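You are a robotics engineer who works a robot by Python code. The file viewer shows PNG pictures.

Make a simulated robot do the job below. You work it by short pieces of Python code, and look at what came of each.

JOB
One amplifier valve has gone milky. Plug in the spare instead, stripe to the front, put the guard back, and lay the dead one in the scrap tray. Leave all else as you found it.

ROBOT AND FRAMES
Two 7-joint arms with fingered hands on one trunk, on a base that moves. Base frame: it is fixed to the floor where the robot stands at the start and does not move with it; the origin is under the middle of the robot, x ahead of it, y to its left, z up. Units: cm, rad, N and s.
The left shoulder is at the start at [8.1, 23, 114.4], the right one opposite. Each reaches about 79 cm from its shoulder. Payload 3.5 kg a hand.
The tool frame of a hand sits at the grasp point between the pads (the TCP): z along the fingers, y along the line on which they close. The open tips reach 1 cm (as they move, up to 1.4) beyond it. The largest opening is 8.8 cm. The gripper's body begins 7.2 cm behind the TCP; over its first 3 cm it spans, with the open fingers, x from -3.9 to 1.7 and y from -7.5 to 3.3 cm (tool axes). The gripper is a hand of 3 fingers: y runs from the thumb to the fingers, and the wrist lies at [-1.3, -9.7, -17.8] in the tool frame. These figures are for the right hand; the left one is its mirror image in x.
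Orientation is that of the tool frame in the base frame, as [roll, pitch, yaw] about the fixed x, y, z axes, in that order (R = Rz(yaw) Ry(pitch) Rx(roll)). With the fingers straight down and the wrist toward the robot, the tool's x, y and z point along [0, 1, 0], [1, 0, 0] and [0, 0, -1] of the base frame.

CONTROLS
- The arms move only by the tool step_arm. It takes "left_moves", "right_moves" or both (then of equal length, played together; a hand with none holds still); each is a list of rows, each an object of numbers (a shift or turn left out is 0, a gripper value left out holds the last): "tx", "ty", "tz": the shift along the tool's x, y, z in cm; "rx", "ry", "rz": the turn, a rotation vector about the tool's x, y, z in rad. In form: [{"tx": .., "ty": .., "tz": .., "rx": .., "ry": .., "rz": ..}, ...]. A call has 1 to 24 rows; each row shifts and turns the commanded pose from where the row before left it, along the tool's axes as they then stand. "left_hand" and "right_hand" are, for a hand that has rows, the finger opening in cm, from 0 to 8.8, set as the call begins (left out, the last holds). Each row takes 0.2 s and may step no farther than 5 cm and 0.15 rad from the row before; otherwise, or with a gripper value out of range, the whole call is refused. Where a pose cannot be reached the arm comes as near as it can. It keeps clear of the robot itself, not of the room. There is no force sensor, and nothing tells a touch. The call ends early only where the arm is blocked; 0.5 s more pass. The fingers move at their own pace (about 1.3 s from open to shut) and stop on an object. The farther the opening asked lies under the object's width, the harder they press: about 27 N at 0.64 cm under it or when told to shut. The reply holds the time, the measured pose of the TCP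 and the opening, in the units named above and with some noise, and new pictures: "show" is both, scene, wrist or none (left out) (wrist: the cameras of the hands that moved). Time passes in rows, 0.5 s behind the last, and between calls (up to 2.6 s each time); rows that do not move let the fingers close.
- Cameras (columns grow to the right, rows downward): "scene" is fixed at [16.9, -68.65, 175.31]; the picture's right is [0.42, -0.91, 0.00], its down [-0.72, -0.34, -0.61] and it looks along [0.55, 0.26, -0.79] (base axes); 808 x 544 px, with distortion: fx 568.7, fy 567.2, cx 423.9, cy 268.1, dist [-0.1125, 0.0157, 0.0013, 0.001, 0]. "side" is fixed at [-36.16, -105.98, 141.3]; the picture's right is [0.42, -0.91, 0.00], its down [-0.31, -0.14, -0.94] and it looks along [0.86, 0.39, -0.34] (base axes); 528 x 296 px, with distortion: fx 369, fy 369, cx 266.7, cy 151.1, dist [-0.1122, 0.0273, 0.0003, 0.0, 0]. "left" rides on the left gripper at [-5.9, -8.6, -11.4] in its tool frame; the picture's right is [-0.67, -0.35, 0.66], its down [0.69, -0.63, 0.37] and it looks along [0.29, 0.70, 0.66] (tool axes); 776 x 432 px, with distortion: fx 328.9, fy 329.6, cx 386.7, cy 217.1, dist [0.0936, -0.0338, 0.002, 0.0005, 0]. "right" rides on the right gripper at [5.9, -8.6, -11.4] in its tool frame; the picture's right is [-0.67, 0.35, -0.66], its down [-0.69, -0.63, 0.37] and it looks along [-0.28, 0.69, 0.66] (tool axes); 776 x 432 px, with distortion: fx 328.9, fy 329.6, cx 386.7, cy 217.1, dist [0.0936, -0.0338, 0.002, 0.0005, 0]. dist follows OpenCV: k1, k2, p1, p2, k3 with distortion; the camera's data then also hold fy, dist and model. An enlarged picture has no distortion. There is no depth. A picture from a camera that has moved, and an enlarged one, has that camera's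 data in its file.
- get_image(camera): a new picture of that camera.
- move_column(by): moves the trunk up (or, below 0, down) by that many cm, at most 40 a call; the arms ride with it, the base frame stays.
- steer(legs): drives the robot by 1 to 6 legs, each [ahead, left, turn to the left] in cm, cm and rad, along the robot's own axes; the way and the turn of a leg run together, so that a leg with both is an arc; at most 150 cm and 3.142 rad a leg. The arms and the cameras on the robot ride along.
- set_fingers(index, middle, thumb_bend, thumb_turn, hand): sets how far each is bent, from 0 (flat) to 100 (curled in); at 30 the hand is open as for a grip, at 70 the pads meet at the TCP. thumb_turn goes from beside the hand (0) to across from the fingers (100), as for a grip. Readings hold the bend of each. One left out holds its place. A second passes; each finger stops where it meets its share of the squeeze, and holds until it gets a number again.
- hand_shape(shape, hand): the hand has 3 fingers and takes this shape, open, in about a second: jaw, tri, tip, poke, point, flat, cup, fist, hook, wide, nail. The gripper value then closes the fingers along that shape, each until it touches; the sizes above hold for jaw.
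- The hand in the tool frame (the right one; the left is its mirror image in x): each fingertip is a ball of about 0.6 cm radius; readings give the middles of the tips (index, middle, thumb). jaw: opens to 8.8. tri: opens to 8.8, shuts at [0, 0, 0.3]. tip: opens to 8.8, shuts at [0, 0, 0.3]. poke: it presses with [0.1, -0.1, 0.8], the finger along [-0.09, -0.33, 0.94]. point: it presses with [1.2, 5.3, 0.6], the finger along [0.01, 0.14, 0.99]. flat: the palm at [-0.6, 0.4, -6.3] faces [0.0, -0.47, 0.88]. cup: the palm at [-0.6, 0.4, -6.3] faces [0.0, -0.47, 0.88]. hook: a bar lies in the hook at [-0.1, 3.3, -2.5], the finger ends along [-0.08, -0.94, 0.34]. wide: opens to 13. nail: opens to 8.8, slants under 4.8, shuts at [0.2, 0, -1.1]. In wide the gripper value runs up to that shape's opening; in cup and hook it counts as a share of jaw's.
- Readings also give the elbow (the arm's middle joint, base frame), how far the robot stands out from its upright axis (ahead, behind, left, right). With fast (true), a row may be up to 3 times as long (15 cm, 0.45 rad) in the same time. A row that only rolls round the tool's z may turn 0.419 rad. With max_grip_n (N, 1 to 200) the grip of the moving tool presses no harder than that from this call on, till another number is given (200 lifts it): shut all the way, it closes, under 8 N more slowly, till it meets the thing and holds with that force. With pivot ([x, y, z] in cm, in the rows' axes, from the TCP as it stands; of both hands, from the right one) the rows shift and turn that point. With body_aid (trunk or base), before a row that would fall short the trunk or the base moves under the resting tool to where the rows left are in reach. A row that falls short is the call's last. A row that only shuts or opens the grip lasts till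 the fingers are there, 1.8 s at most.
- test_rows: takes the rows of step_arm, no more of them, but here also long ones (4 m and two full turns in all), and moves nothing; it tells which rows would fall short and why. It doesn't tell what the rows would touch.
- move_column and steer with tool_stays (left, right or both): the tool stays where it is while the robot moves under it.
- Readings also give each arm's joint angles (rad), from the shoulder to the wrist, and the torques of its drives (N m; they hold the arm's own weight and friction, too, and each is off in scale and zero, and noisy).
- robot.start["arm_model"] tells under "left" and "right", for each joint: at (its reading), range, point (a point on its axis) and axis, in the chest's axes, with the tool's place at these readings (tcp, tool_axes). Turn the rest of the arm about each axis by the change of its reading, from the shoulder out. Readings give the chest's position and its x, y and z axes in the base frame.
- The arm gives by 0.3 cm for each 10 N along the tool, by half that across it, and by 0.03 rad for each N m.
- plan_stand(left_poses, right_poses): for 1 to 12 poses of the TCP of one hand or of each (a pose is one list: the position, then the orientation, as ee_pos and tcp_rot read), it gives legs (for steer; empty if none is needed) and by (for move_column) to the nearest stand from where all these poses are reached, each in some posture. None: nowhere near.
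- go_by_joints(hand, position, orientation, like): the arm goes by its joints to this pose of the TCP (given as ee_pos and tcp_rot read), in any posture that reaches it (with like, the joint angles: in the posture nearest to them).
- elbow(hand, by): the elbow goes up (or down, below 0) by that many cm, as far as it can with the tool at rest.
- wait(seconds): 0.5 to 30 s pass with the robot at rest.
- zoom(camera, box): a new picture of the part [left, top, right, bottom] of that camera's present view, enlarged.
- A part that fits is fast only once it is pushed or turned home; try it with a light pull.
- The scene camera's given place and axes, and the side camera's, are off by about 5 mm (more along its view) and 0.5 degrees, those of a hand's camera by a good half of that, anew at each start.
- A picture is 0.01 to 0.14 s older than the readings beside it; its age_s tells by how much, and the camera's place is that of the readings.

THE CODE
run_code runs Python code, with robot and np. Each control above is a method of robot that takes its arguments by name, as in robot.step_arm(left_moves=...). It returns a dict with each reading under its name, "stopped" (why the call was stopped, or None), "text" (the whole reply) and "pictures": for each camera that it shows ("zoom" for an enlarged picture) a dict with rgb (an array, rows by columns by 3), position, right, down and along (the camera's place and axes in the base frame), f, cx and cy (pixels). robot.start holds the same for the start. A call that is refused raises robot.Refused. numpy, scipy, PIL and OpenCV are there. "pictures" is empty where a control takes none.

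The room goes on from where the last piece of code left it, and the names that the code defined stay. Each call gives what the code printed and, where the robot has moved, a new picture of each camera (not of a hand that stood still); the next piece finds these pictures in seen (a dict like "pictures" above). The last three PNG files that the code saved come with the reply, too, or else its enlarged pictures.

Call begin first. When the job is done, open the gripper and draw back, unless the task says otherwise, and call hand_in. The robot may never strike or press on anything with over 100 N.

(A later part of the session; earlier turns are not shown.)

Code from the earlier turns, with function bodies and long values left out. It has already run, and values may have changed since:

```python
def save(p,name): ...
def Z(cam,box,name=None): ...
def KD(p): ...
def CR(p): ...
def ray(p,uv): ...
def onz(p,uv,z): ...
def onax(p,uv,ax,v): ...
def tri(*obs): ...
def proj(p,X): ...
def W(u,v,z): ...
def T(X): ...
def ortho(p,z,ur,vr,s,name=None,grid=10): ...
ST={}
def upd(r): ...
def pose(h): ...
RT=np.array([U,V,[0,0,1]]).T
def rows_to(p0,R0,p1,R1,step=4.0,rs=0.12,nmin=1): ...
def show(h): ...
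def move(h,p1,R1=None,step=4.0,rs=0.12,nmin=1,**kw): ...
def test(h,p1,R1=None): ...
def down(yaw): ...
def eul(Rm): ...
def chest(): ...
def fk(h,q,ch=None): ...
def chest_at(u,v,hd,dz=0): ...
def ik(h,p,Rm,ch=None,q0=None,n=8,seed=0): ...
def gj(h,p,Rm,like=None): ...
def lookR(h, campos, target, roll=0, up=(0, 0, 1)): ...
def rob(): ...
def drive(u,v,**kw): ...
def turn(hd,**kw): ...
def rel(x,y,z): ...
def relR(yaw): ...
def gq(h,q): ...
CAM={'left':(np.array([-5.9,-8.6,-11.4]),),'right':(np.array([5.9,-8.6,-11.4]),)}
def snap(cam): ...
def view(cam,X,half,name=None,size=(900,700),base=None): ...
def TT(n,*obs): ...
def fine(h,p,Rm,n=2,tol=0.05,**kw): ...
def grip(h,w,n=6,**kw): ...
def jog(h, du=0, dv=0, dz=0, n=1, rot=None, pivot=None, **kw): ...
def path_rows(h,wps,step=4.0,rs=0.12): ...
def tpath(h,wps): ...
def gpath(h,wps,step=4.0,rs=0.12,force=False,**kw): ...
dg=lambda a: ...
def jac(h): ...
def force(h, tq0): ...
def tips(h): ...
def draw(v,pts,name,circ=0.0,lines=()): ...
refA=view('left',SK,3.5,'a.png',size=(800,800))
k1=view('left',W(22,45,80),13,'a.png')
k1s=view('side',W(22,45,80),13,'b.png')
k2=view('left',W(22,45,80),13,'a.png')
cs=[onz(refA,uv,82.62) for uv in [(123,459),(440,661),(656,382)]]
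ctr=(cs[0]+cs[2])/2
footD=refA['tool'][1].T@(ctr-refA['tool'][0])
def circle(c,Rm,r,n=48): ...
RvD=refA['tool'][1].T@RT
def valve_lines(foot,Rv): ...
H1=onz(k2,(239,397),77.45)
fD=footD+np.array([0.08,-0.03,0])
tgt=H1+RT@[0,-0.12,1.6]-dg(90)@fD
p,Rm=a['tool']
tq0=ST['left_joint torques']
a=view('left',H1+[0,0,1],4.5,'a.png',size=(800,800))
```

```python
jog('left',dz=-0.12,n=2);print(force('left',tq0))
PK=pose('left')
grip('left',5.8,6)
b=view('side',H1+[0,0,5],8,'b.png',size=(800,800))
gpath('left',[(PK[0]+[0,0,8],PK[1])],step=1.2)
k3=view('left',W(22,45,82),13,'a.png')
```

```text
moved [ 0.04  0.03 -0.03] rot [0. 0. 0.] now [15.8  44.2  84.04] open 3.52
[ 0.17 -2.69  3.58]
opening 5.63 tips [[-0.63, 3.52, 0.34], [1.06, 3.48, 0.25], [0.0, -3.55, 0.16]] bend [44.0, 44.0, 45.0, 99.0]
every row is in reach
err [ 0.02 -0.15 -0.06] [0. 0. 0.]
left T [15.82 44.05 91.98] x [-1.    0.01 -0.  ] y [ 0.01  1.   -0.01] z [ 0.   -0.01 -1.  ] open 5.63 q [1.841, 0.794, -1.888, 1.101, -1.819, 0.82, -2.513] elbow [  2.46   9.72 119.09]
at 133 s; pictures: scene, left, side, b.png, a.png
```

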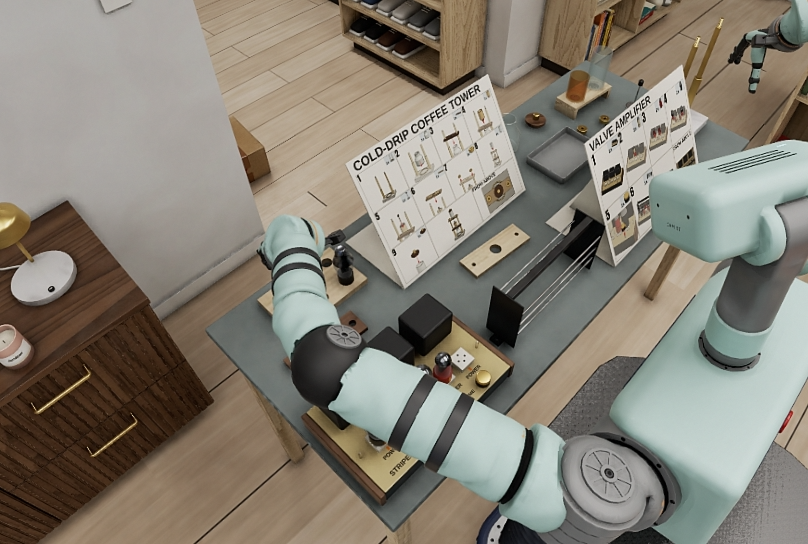

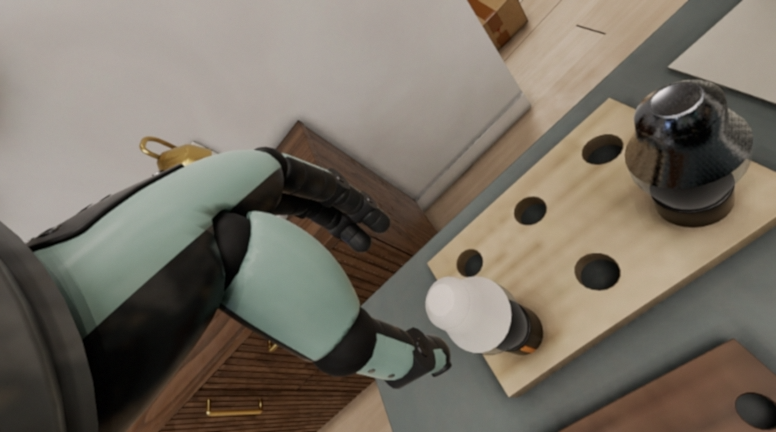

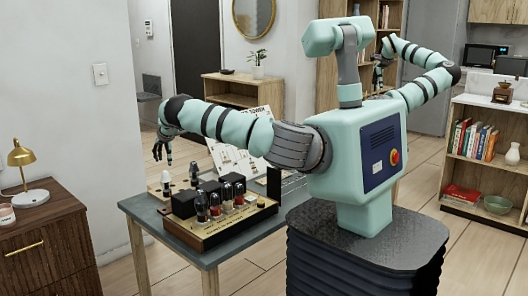

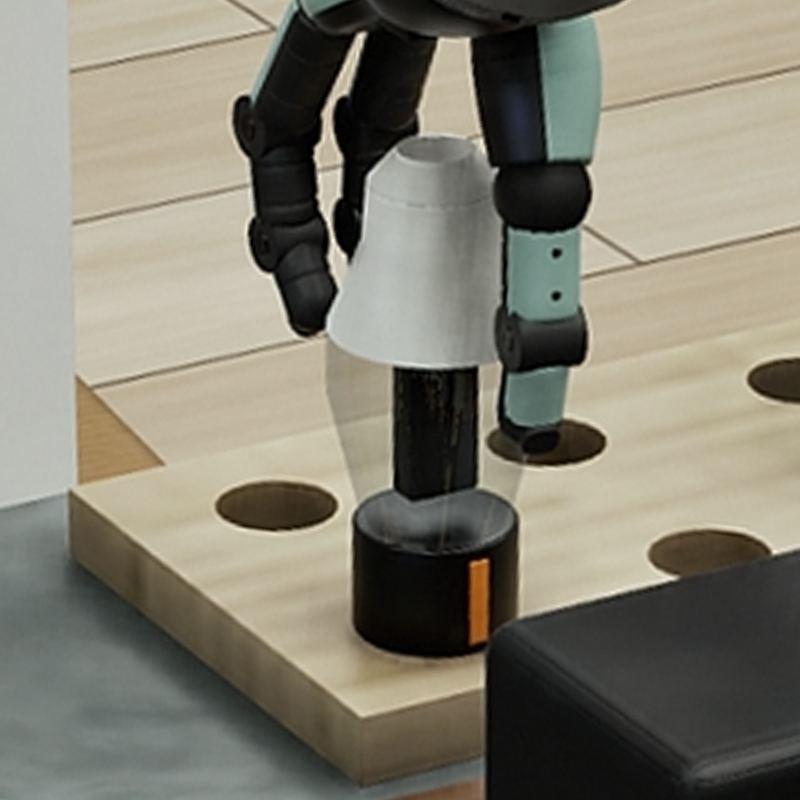

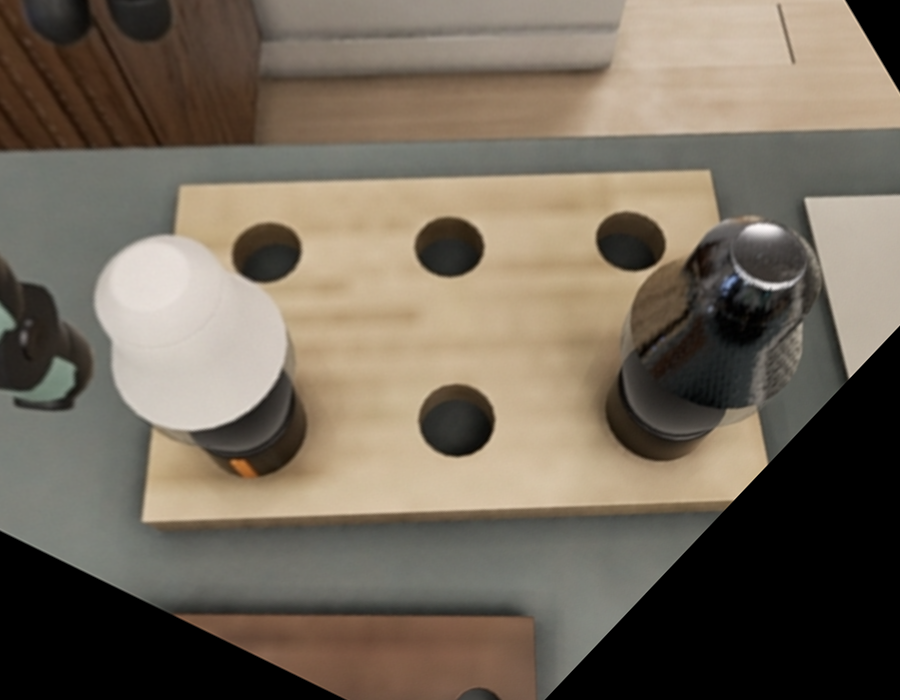

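```python
SP=np.array([28.94,44.45])
e1=view('scene',W(28.3,43.5,81.5),4,'a.png',size=(800,800))
e2=view('side',W(SP[0],SP[1],81),4,'b.png',size=(800,800))
for yaw in [0,15,30,45,60,75,90,100,110]:
    o=ik('left',W(SP[0]+.2,SP[1]-.2,84),dg(yaw),q0=ST['left_joint angles'],n=1)[0]
    print(yaw,round(o[2],2),o[3],'cam',T(W(SP[0],SP[1],84)+dg(yaw)@CAM['left'][0]))
print(ST['chest position'],ST['trunk travel left (down, up)'])
```

```text
0 5.54 [ 1.66  0.24 -2.39  0.2  -2.56 -1.36 -1.24] cam [20.34 38.55 95.4 ]
15 3.49 [ 1.65  0.24 -2.34  0.19 -2.67 -1.2  -1.06] cam [22.16 36.53 95.4 ]
30 9.8 [ 1.8   0.6  -2.05  1.21 -1.57  0.23 -2.98] cam [24.44 35.04 95.4 ]
45 5.77 [ 1.74  0.57 -1.92  1.07 -1.57  0.41 -2.98] cam [27.03 34.2  95.4 ]
60 1.85 [ 1.69  0.48 -1.82  0.87 -1.57  0.58 -2.98] cam [29.75 34.05 95.4 ]
75 0.0 [ 1.67  0.41 -1.77  0.75 -1.77  0.73 -2.74] cam [32.41 34.62 95.4 ]
90 0.0 [ 1.71  0.35 -1.83  0.74 -1.95  0.85 -2.37] cam [34.84 35.85 95.4 ]
100 0.0 [ 1.72  0.3  -1.85  0.68 -2.02  0.97 -2.22] cam [36.24 37.01 95.4 ]
110 0.0 [ 1.71  0.21 -1.86  0.56 -2.05  1.09 -2.15] cam [37.43 38.39 95.4 ]
[60.05, -89.34, 112.36] [-20.1, 25.3]
at 133 s; pictures: a.png, b.png
```

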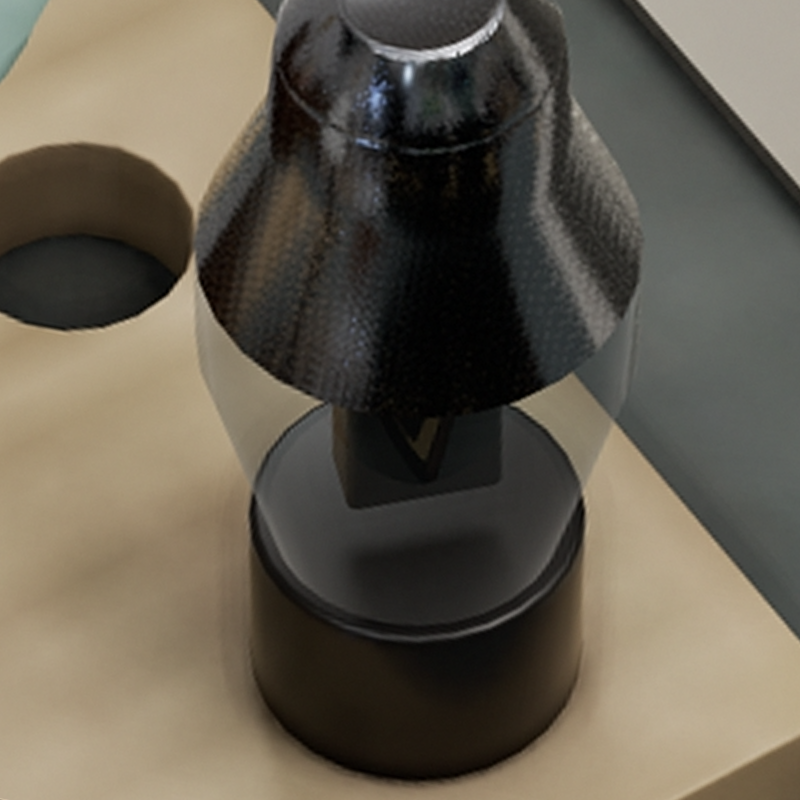

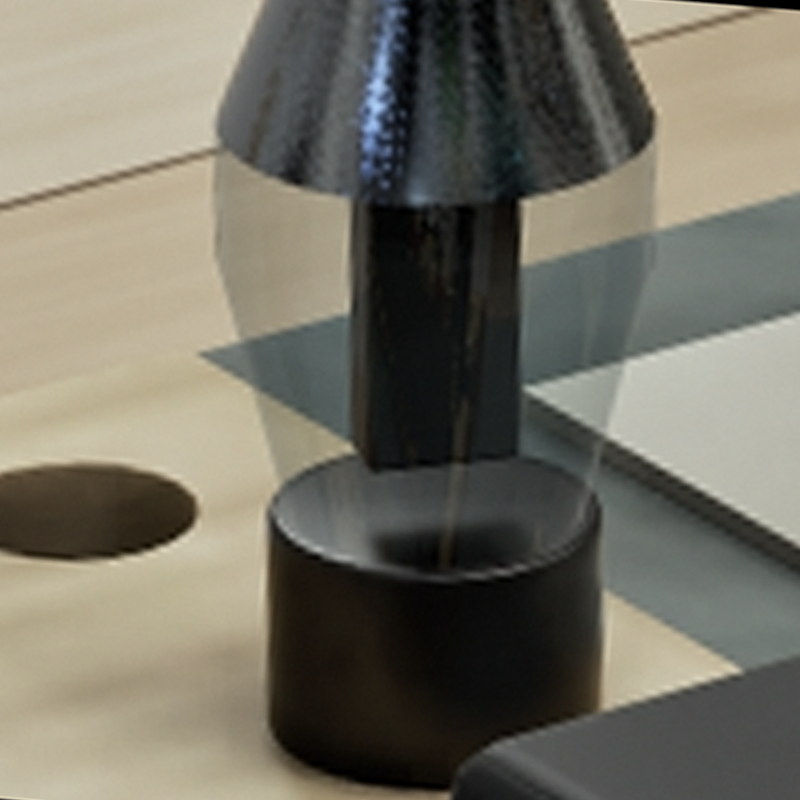

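```python
for hd,v0 in [(90,-26.8),(78,-26.8),(68,-27.5)]:
    ch=chest_at(35.5,v0,np.radians(hd));q=ST['left_joint angles']
    for yaw in [112,90,70,60,50,40,30]:
        o=ik('left',W(SP[0]+.2,SP[1]-.2,84),dg(yaw),ch,q0=q,n=1)[0];q=o[3]
        print(hd,yaw,round(o[2],2),o[3],T(fk('left',o[3],ch)[2][3]))
```

```text
90 112 0.0 [ 1.73  0.24 -1.87  0.6  -2.06  1.12 -2.1 ] [ 17.57  11.26 110.45]
90 90 0.0 [ 1.72  0.39 -1.84  0.79 -1.96  0.86 -2.34] [ 13.3   11.84 111.62]
90 70 0.0 [ 1.67  0.45 -1.73  0.77 -1.71  0.71 -2.88] [ 11.18  11.8  110.67]
90 60 1.71 [ 1.7   0.51 -1.82  0.89 -1.57  0.59 -2.98] [  9.6   11.79 112.  ]
90 50 4.32 [ 1.73  0.57 -1.88  1.03 -1.57  0.47 -2.98] [  8.07  11.66 113.26]
90 40 7.04 [ 1.77  0.6  -1.96  1.14 -1.57  0.35 -2.98] [  7.31  11.52 114.54]
90 30 9.73 [ 1.81  0.61 -2.05  1.23 -1.57  0.23 -2.98] [  7.17  11.41 115.86]
78 112 0.0 [ 1.75  0.68 -1.94  1.13 -2.23  1.16 -1.78] [ 13.61  16.57 114.82]
78 90 0.0 [ 1.72  0.79 -1.89  1.22 -2.2   0.89 -2.03] [  9.95  16.27 114.81]
78 70 0.0 [ 1.68  0.86 -1.86  1.21 -1.95  0.64 -2.46] [  7.94  15.93 114.45]
78 60 0.0 [ 1.63  0.87 -1.79  1.17 -1.74  0.59 -2.83] [  7.11  15.77 113.5 ]
78 50 1.83 [ 1.68  0.89 -1.89  1.22 -1.57  0.46 -2.98] [  6.83  15.66 114.73]
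78 40 4.68 [ 1.73  0.91 -1.99  1.32 -1.57  0.34 -2.98] [  6.52  15.48 116.05]
78 30 7.45 [ 1.79  0.91 -2.11  1.39 -1.57  0.21 -2.98] [  6.81  15.38 117.44]
68 112 0.0 [ 1.71  0.98 -1.93  1.36 -2.35  1.2  -1.68] [ 12.34  18.93 116.04]
68 90 0.0 [ 1.64  1.1  -1.84  1.43 -2.35  0.94 -1.94] [  8.63  18.19 115.47]
68 70 0.0 [ 1.6   1.16 -1.82  1.41 -2.12  0.66 -2.32] [  6.74  17.61 115.28]
68 60 0.0 [ 1.6   1.17 -1.83  1.37 -1.86  0.54 -2.65] [  6.39  17.48 115.26]
68 50 0.76 [ 1.63  1.17 -1.9   1.36 -1.57  0.44 -2.98] [  6.48  17.47 115.8 ]
68 40 3.65 [ 1.7   1.18 -2.02  1.44 -1.57  0.31 -2.98] [  6.58  17.33 117.18]
68 30 6.43 [ 1.79  1.16 -2.17  1.5  -1.58  0.17 -2.98] [  7.24  17.32 118.63]
at 133 s; pictures: none, as the robot has not moved
```

```python
gpath('left',[(W(14,42,98),dg(95)),(W(10,34,100),dg(105))],step=3)
turn(np.radians(78))
show('left')
gpath('left',[(W(SP[0]+.2,SP[1]-.2,93),dg(108))],step=2,rs=0.08)
a=view('left',W(SP[0],SP[1],83),7,'a.png',size=(800,800))
b=view('side',W(SP[0],SP[1],88),12,'b.png',size=(800,800))
```

```text
every row is in reach
err [ 0.13  0.25 -0.17] [ 0.01 -0.   -0.  ]
left T [10.13 34.25 99.83] x [-0.97 -0.26 -0.01] y [-0.26  0.97  0.01] z [ 0.    0.01 -1.  ] open 5.63 q [2.143, 1.148, -2.053, 1.7, -2.089, 1.065, -2.053] elbow [ -4.82   2.72 127.82]
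[ 35.07 -27.08   1.36]
left T [23.43 37.98 99.86] x [-1.   -0.05 -0.  ] y [-0.05  1.    0.01] z [ 0.    0.01 -1.  ] open 5.63 q [2.143, 1.15, -2.053, 1.698, -2.087, 1.066, -2.058] elbow [  2.13  10.1  127.82]
every row is in reach
err [ 0.3  -0.07  0.05] [-0.  0.  0.]
left T [29.44 44.18 93.05] x [-0.95 -0.31  0.  ] y [-0.31  0.95  0.  ] z [-0. -0. -1.] open 5.63 q [1.953, 0.75, -2.025, 1.22, -2.054, 1.154, -1.908] elbow [ 12.5   15.24 121.73]
at 138 s; pictures: scene, right, left, side, a.png, b.png
```

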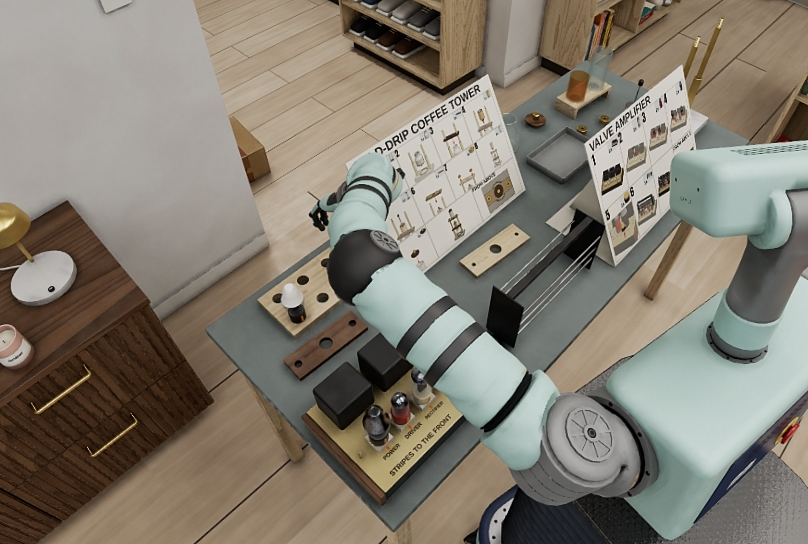

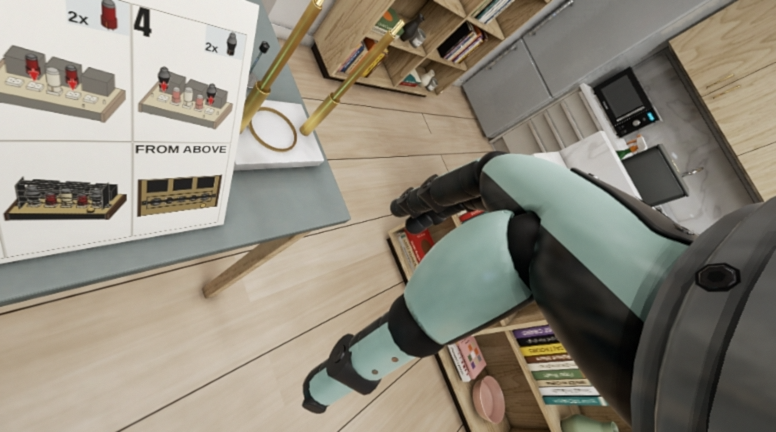

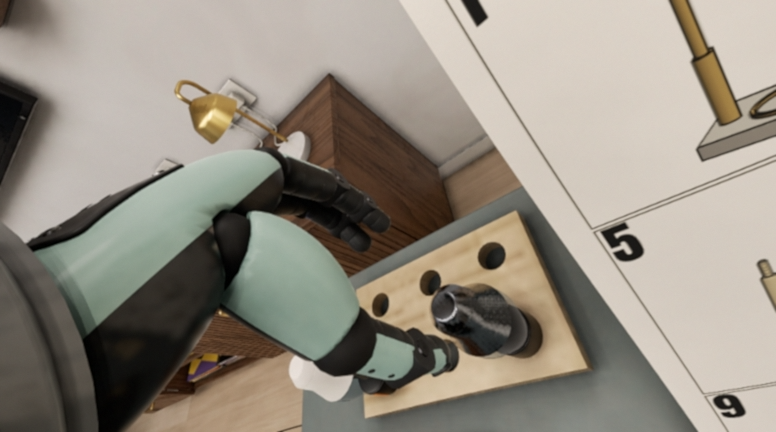

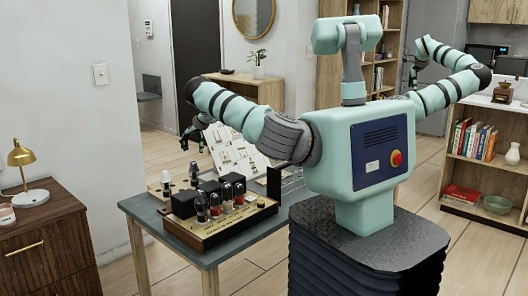

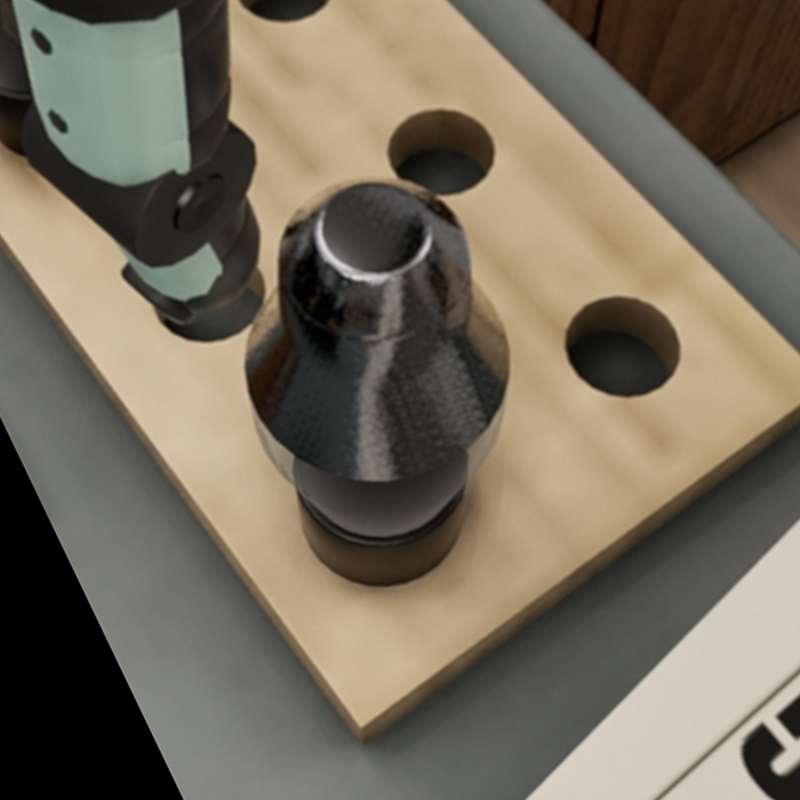

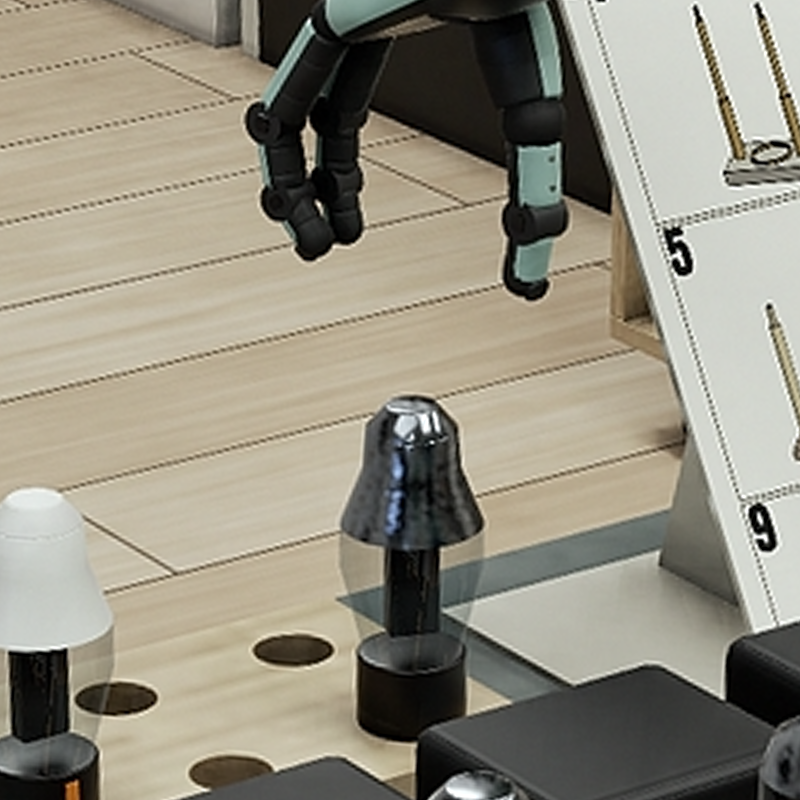

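```python
pl=seen['left']
A=TT('card pt1',(pl,(596,230)),(b,(660,226)))
B=TT('card pt2',(pl,(705,394)),(b,(742,498)))
top=onz(a,(373,231),87.95);print(T(top))
n=np.array([0,-(A[2]-B[2]),A[1]-B[1]]);n/=np.linalg.norm(n)
def grasp_pose(top,yaw,z=84.0):
    Rm=dg(yaw);p=top-Rm@[0.2,0.15,0];p[2]=z;return p,Rm
p,Rm=grasp_pose(top,108)
print('camera to card',(T(p+Rm@CAM['left'][0])-A)@n)
gpath('left',[(p+[0,0,6],Rm),(p+[0,0,2.5],Rm)],step=1.2)
b=view('side',W(32,42,91),14,'b.png',size=(800,800))
```

```text
card pt1 [37.27 42.96 92.39] [0.21 0.21]
card pt2 [37.22 38.56 84.9 ] [0.17 0.17]
[28.54 44.26 87.95]
camera to card 5.955567446349317
every row is in reach
err [-0.16  0.12 -0.05] [0. 0. 0.]
left T [28.62 44.3  86.45] x [-0.95 -0.31  0.  ] y [-0.31  0.95  0.  ] z [-0.  0. -1.] open 5.63 q [1.829, 0.705, -2.037, 1.18, -2.128, 1.059, -1.796] elbow [ 13.22  15.56 118.04]
at 140 s; pictures: scene, left, side, b.png
```

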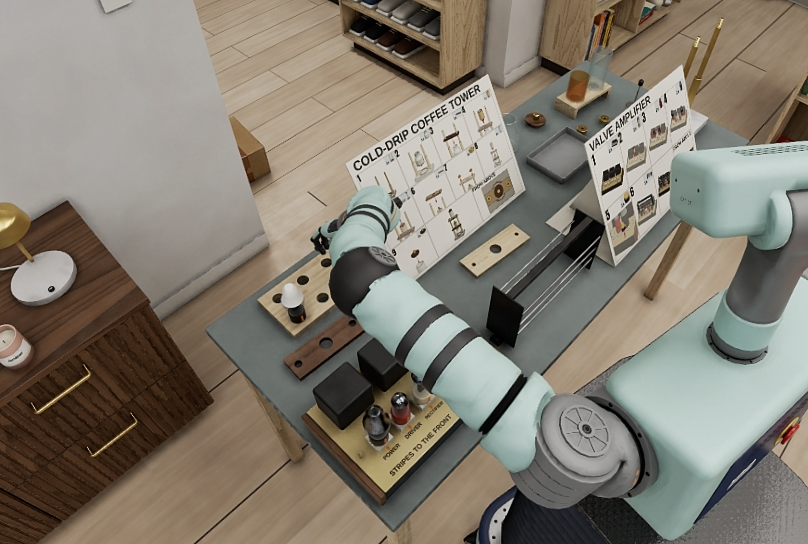

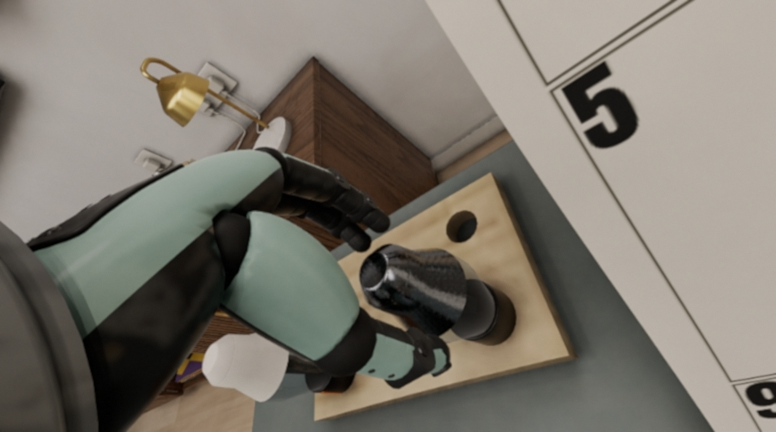

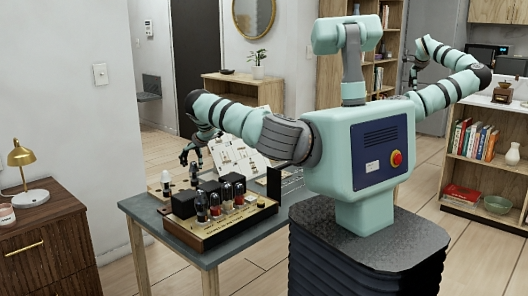

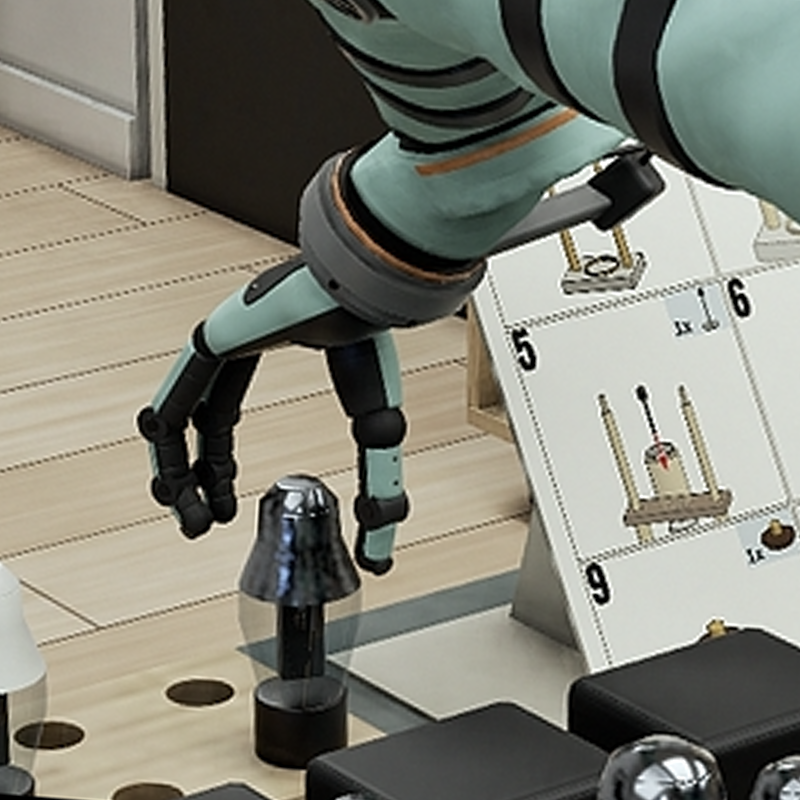

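```python
def tipcentre(h):
    t=np.array(ST[h+'_fingertips'])[:,:2]
    A=2*(t[1:]-t[0]);bb=(t[1:]**2).sum(1)-(t[0]**2).sum()
    return np.linalg.solve(A,bb)
def yawof(h):
    y=RT.T@pose(h)[1][:,1];return np.degrees(np.arctan2(y[1],y[0]))
def about(axis_xy,z,yaw,off):
    Rm=dg(yaw);p=np.array([axis_xy[0],axis_xy[1],0])-Rm@[off[0],off[1],0];p[2]=z;return p,Rm
p,Rm=grasp_pose(top,116)
gpath('left',[(p+[0,0,1.5],Rm),(p,Rm)],step=1,rs=0.08)
fine('left',p,Rm,n=1,tol=0.12)
s0=view('side',W(SP[0],SP[1],82),7,'a.png',size=(700,700))
grip('left',0,10,max_grip_n=12)
print(tipcentre('left'))
s1=view('side',W(SP[0],SP[1],82),7,'b.png',size=(700,700))
c=view('left',W(SP[0],SP[1],80),5,'c.png',size=(700,700))
```

```text
every row is in reach
err [-0.03 -0.02  0.12] [-0.01 -0.   -0.  ]
left T [28.76 44.2  84.12] x [-0.9  -0.44 -0.  ] y [-0.44  0.9  -0.01] z [ 0.   -0.01 -1.  ] open 5.63 q [1.787, 0.627, -2.047, 1.084, -2.115, 1.131, -1.721] elbow [ 14.79  16.14 116.12]
err [ 0.01  0.14 -0.08] rot [ 0.01 -0.    0.  ]
opening 3.62 tips [[-0.5, 2.43, 0.28], [0.96, 2.29, 0.28], [-0.01, -2.55, 0.24]] bend [54.0, 54.0, 54.0, 100.0]
[ 0.   -0.03]
at 144 s; pictures: scene, left, side, a.png, b.png, c.png
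```

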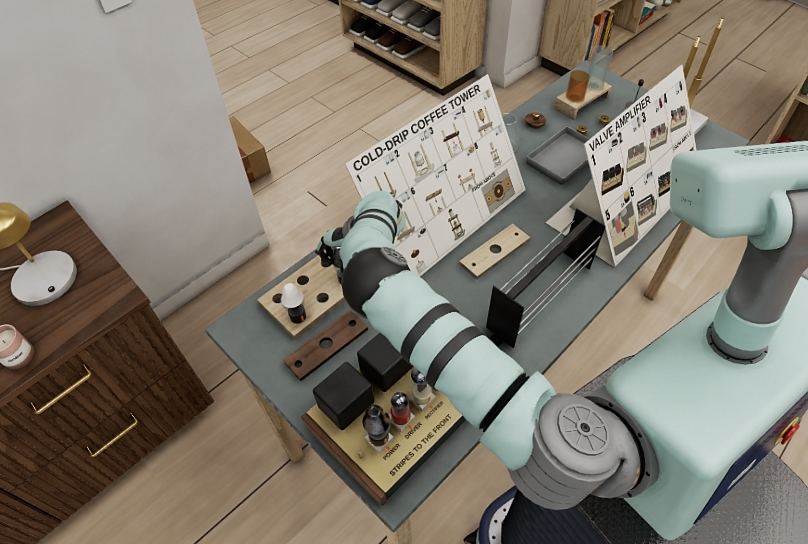

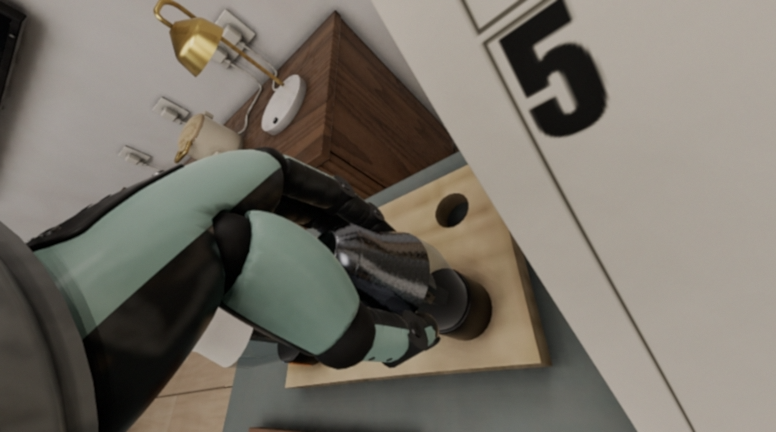

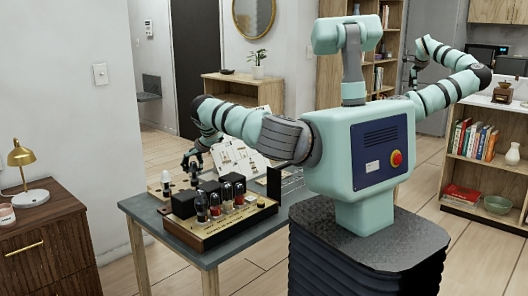

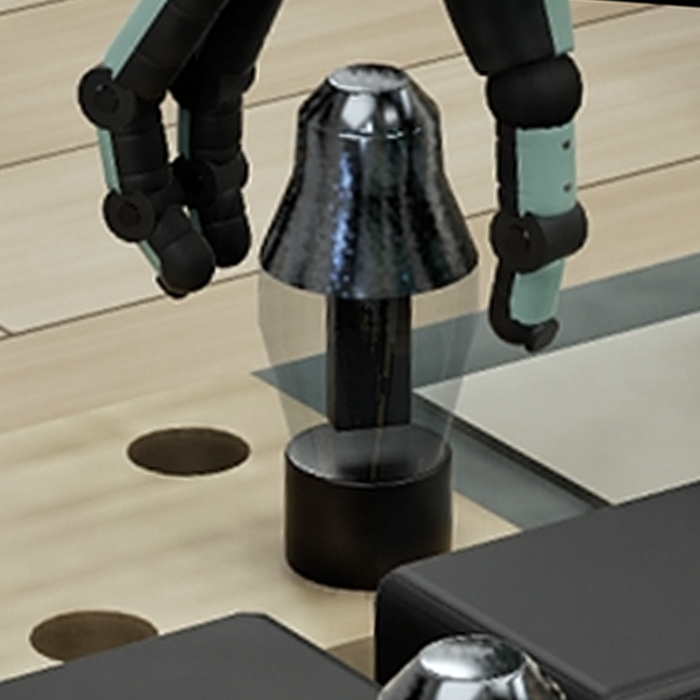

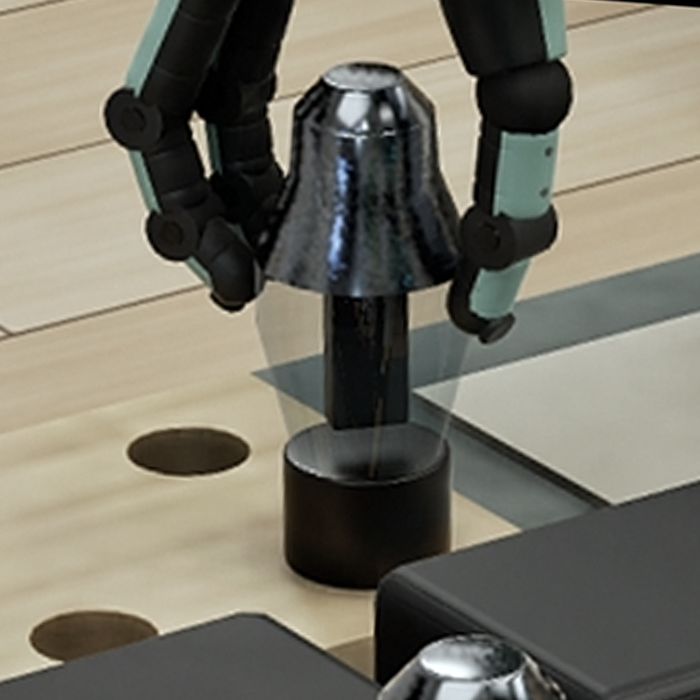

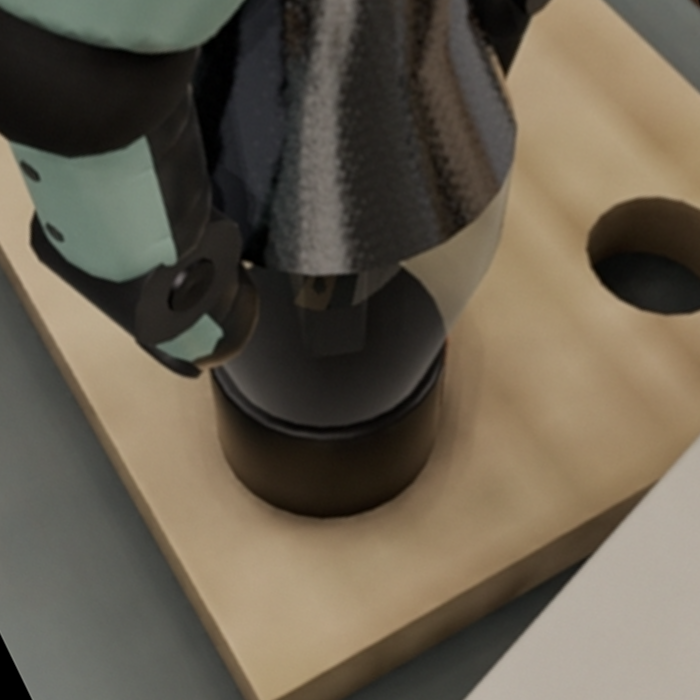

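```python
def twist(yaw1,off=(0,-0.08),lift=0.5,names=('a.png','b.png')):
    p0,R0=pose('left');ax=p0+R0@[off[0],off[1],0];z0=p0[2];y0=yawof('left')
    jog('left',dz=lift,n=3)
    for k,nm in zip([.5,1],names):
        y=y0+(yaw1-y0)*k
        if not gpath('left',[about(ax,z0+lift,y,off)],rs=0.06): break
        view('side',W(SP[0],SP[1],82),7,nm,size=(700,700))
    return ax,z0
ax,z0=twist(61)
c=view('left',W(SP[0],SP[1],80),5,'c.png',size=(700,700))
```

```text
moved [-0.01 -0.    0.46] rot [0. 0. 0.] now [28.76 44.35 84.38] open 3.61
every row is in reach
err [ 0.02 -0.07  0.04] [-0.  0.  0.]
left T [28.82 44.28 84.46] x [-1.    0.02  0.  ] y [ 0.02  1.   -0.  ] z [-0. -0. -1.] open 3.61 q [1.763, 0.771, -2.0, 1.21, -2.103, 0.796, -2.004] elbow [ 10.64  16.02 116.72]
every row is in reach
err [ 0.01 -0.05  0.05] [-0.  0. -0.]
left T [28.85 44.3  84.47] x [-0.87  0.49  0.  ] y [ 0.49  0.87 -0.  ] z [-0. -0. -1.] open 3.61 q [1.662, 0.857, -1.859, 1.157, -1.681, 0.546, -2.806] elbow [  7.17  15.51 114.73]
at 150 s; pictures: scene, left, side, a.png, b.png, c.png
```

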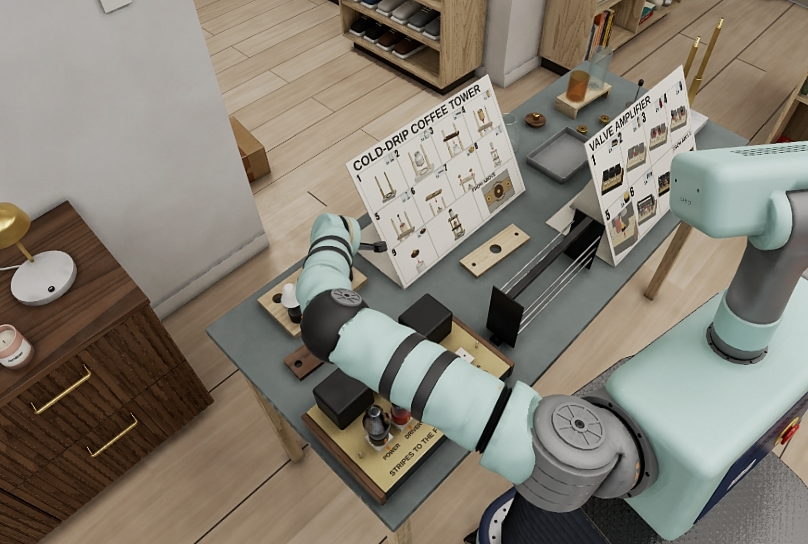

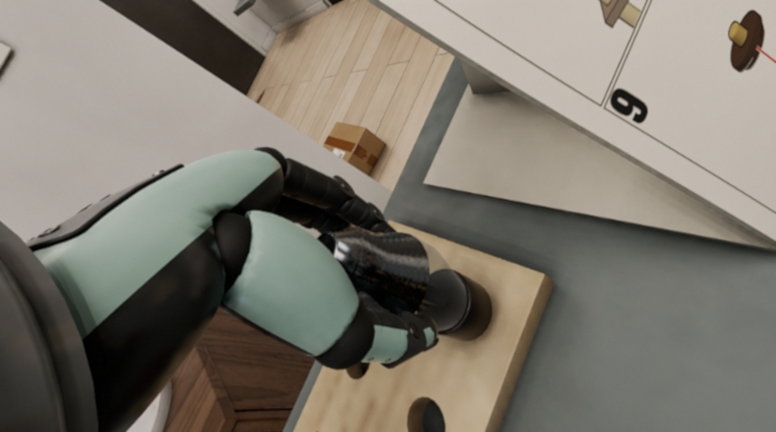

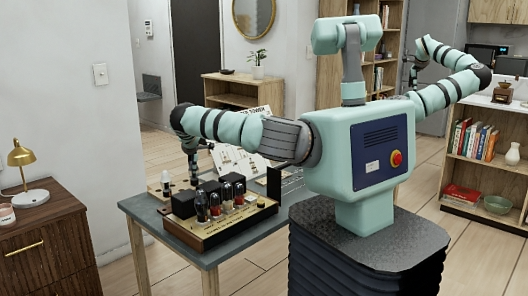

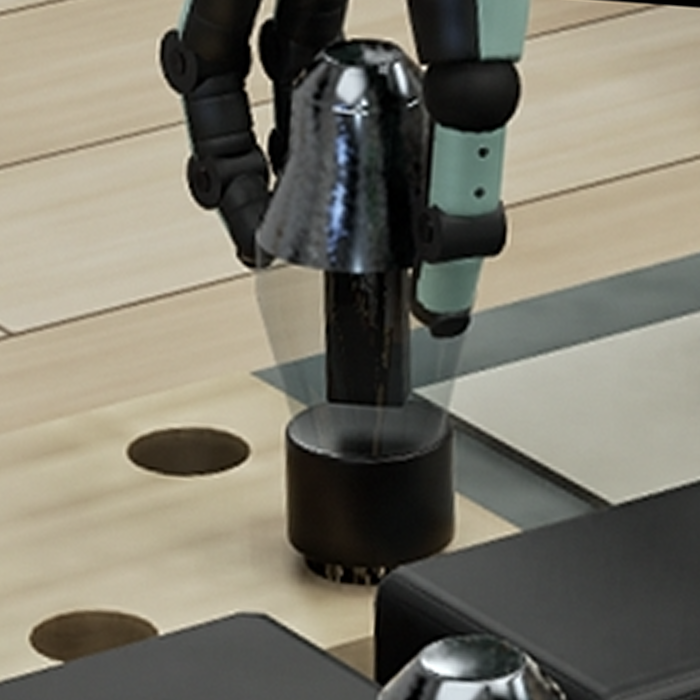

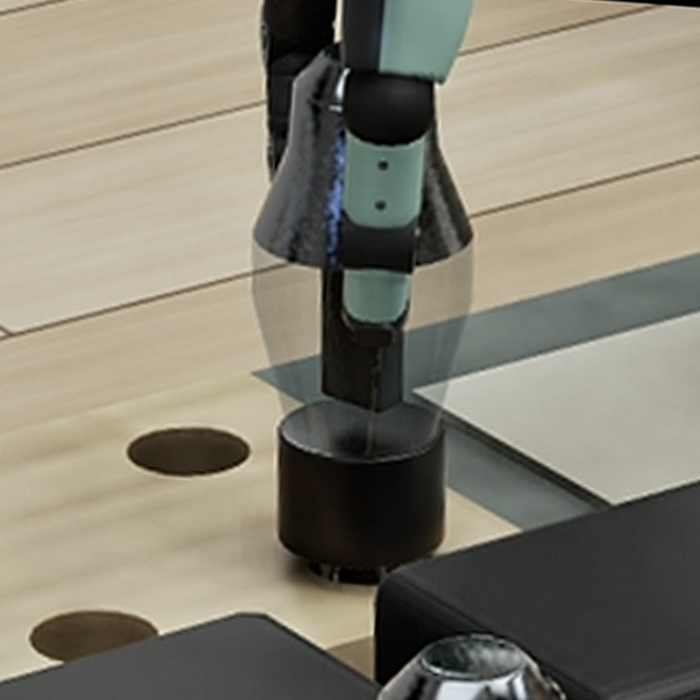

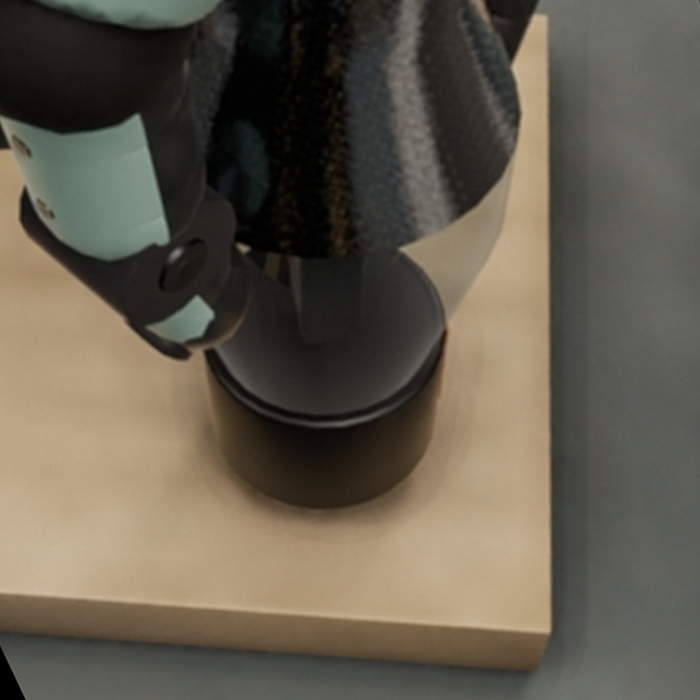

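```python
def setdown(z0,du=0,dv=0):
    jog('left',du=du,dv=dv,dz=-(pose('left')[0][2]-z0)/2,n=2)
    tq0=ST['left_joint torques']
    jog('left',dz=-(pose('left')[0][2]-z0)-0.05,n=2);print(force('left',tq0))
    if pose('left')[0][2]>z0+0.25: print('NOT DOWN');return False
    grip('left',5.8,6);return True
if setdown(z0,0.08,-0.05):
    view('side',W(SP[0],SP[1],82),7,'a.png',size=(700,700))
    axg=ax+RT@[0.06,-0.04,0]
    gpath('left',[about(axg,84.0,88,(0,-0.08)),about(axg,84.0,116,(0,-0.08))],rs=0.1)
    view('side',W(SP[0],SP[1],82),7,'b.png',size=(700,700))
    c=view('left',W(SP[0],SP[1],80),5,'c.png',size=(700,700))
```

```text
moved [ 0.17  0.06 -0.33] rot [0. 0. 0.] now [29.02 44.36 84.14] open 3.61
moved [ 0.07 -0.08 -0.15] rot [0. 0. 0.] now [29.09 44.28 83.99] open 3.58
[ 1.07  1.83 -0.68]
opening 5.82 tips [[-0.48, 3.44, 0.34], [1.0, 3.53, 0.3], [0.03, -3.59, 0.33]] bend [44.0, 44.0, 44.0, 99.0]
every row is in reach
err [-0.02 -0.16 -0.27] [0. 0. 0.]
left T [28.8  44.15 83.73] x [-0.9  -0.44 -0.  ] y [-0.44  0.9   0.  ] z [-0.  0. -1.] open 5.82 q [1.787, 0.623, -2.054, 1.086, -2.122, 1.127, -1.705] elbow [ 14.77  16.   116.19]
at 157 s; pictures: scene, left, side, a.png, b.png, c.png
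```

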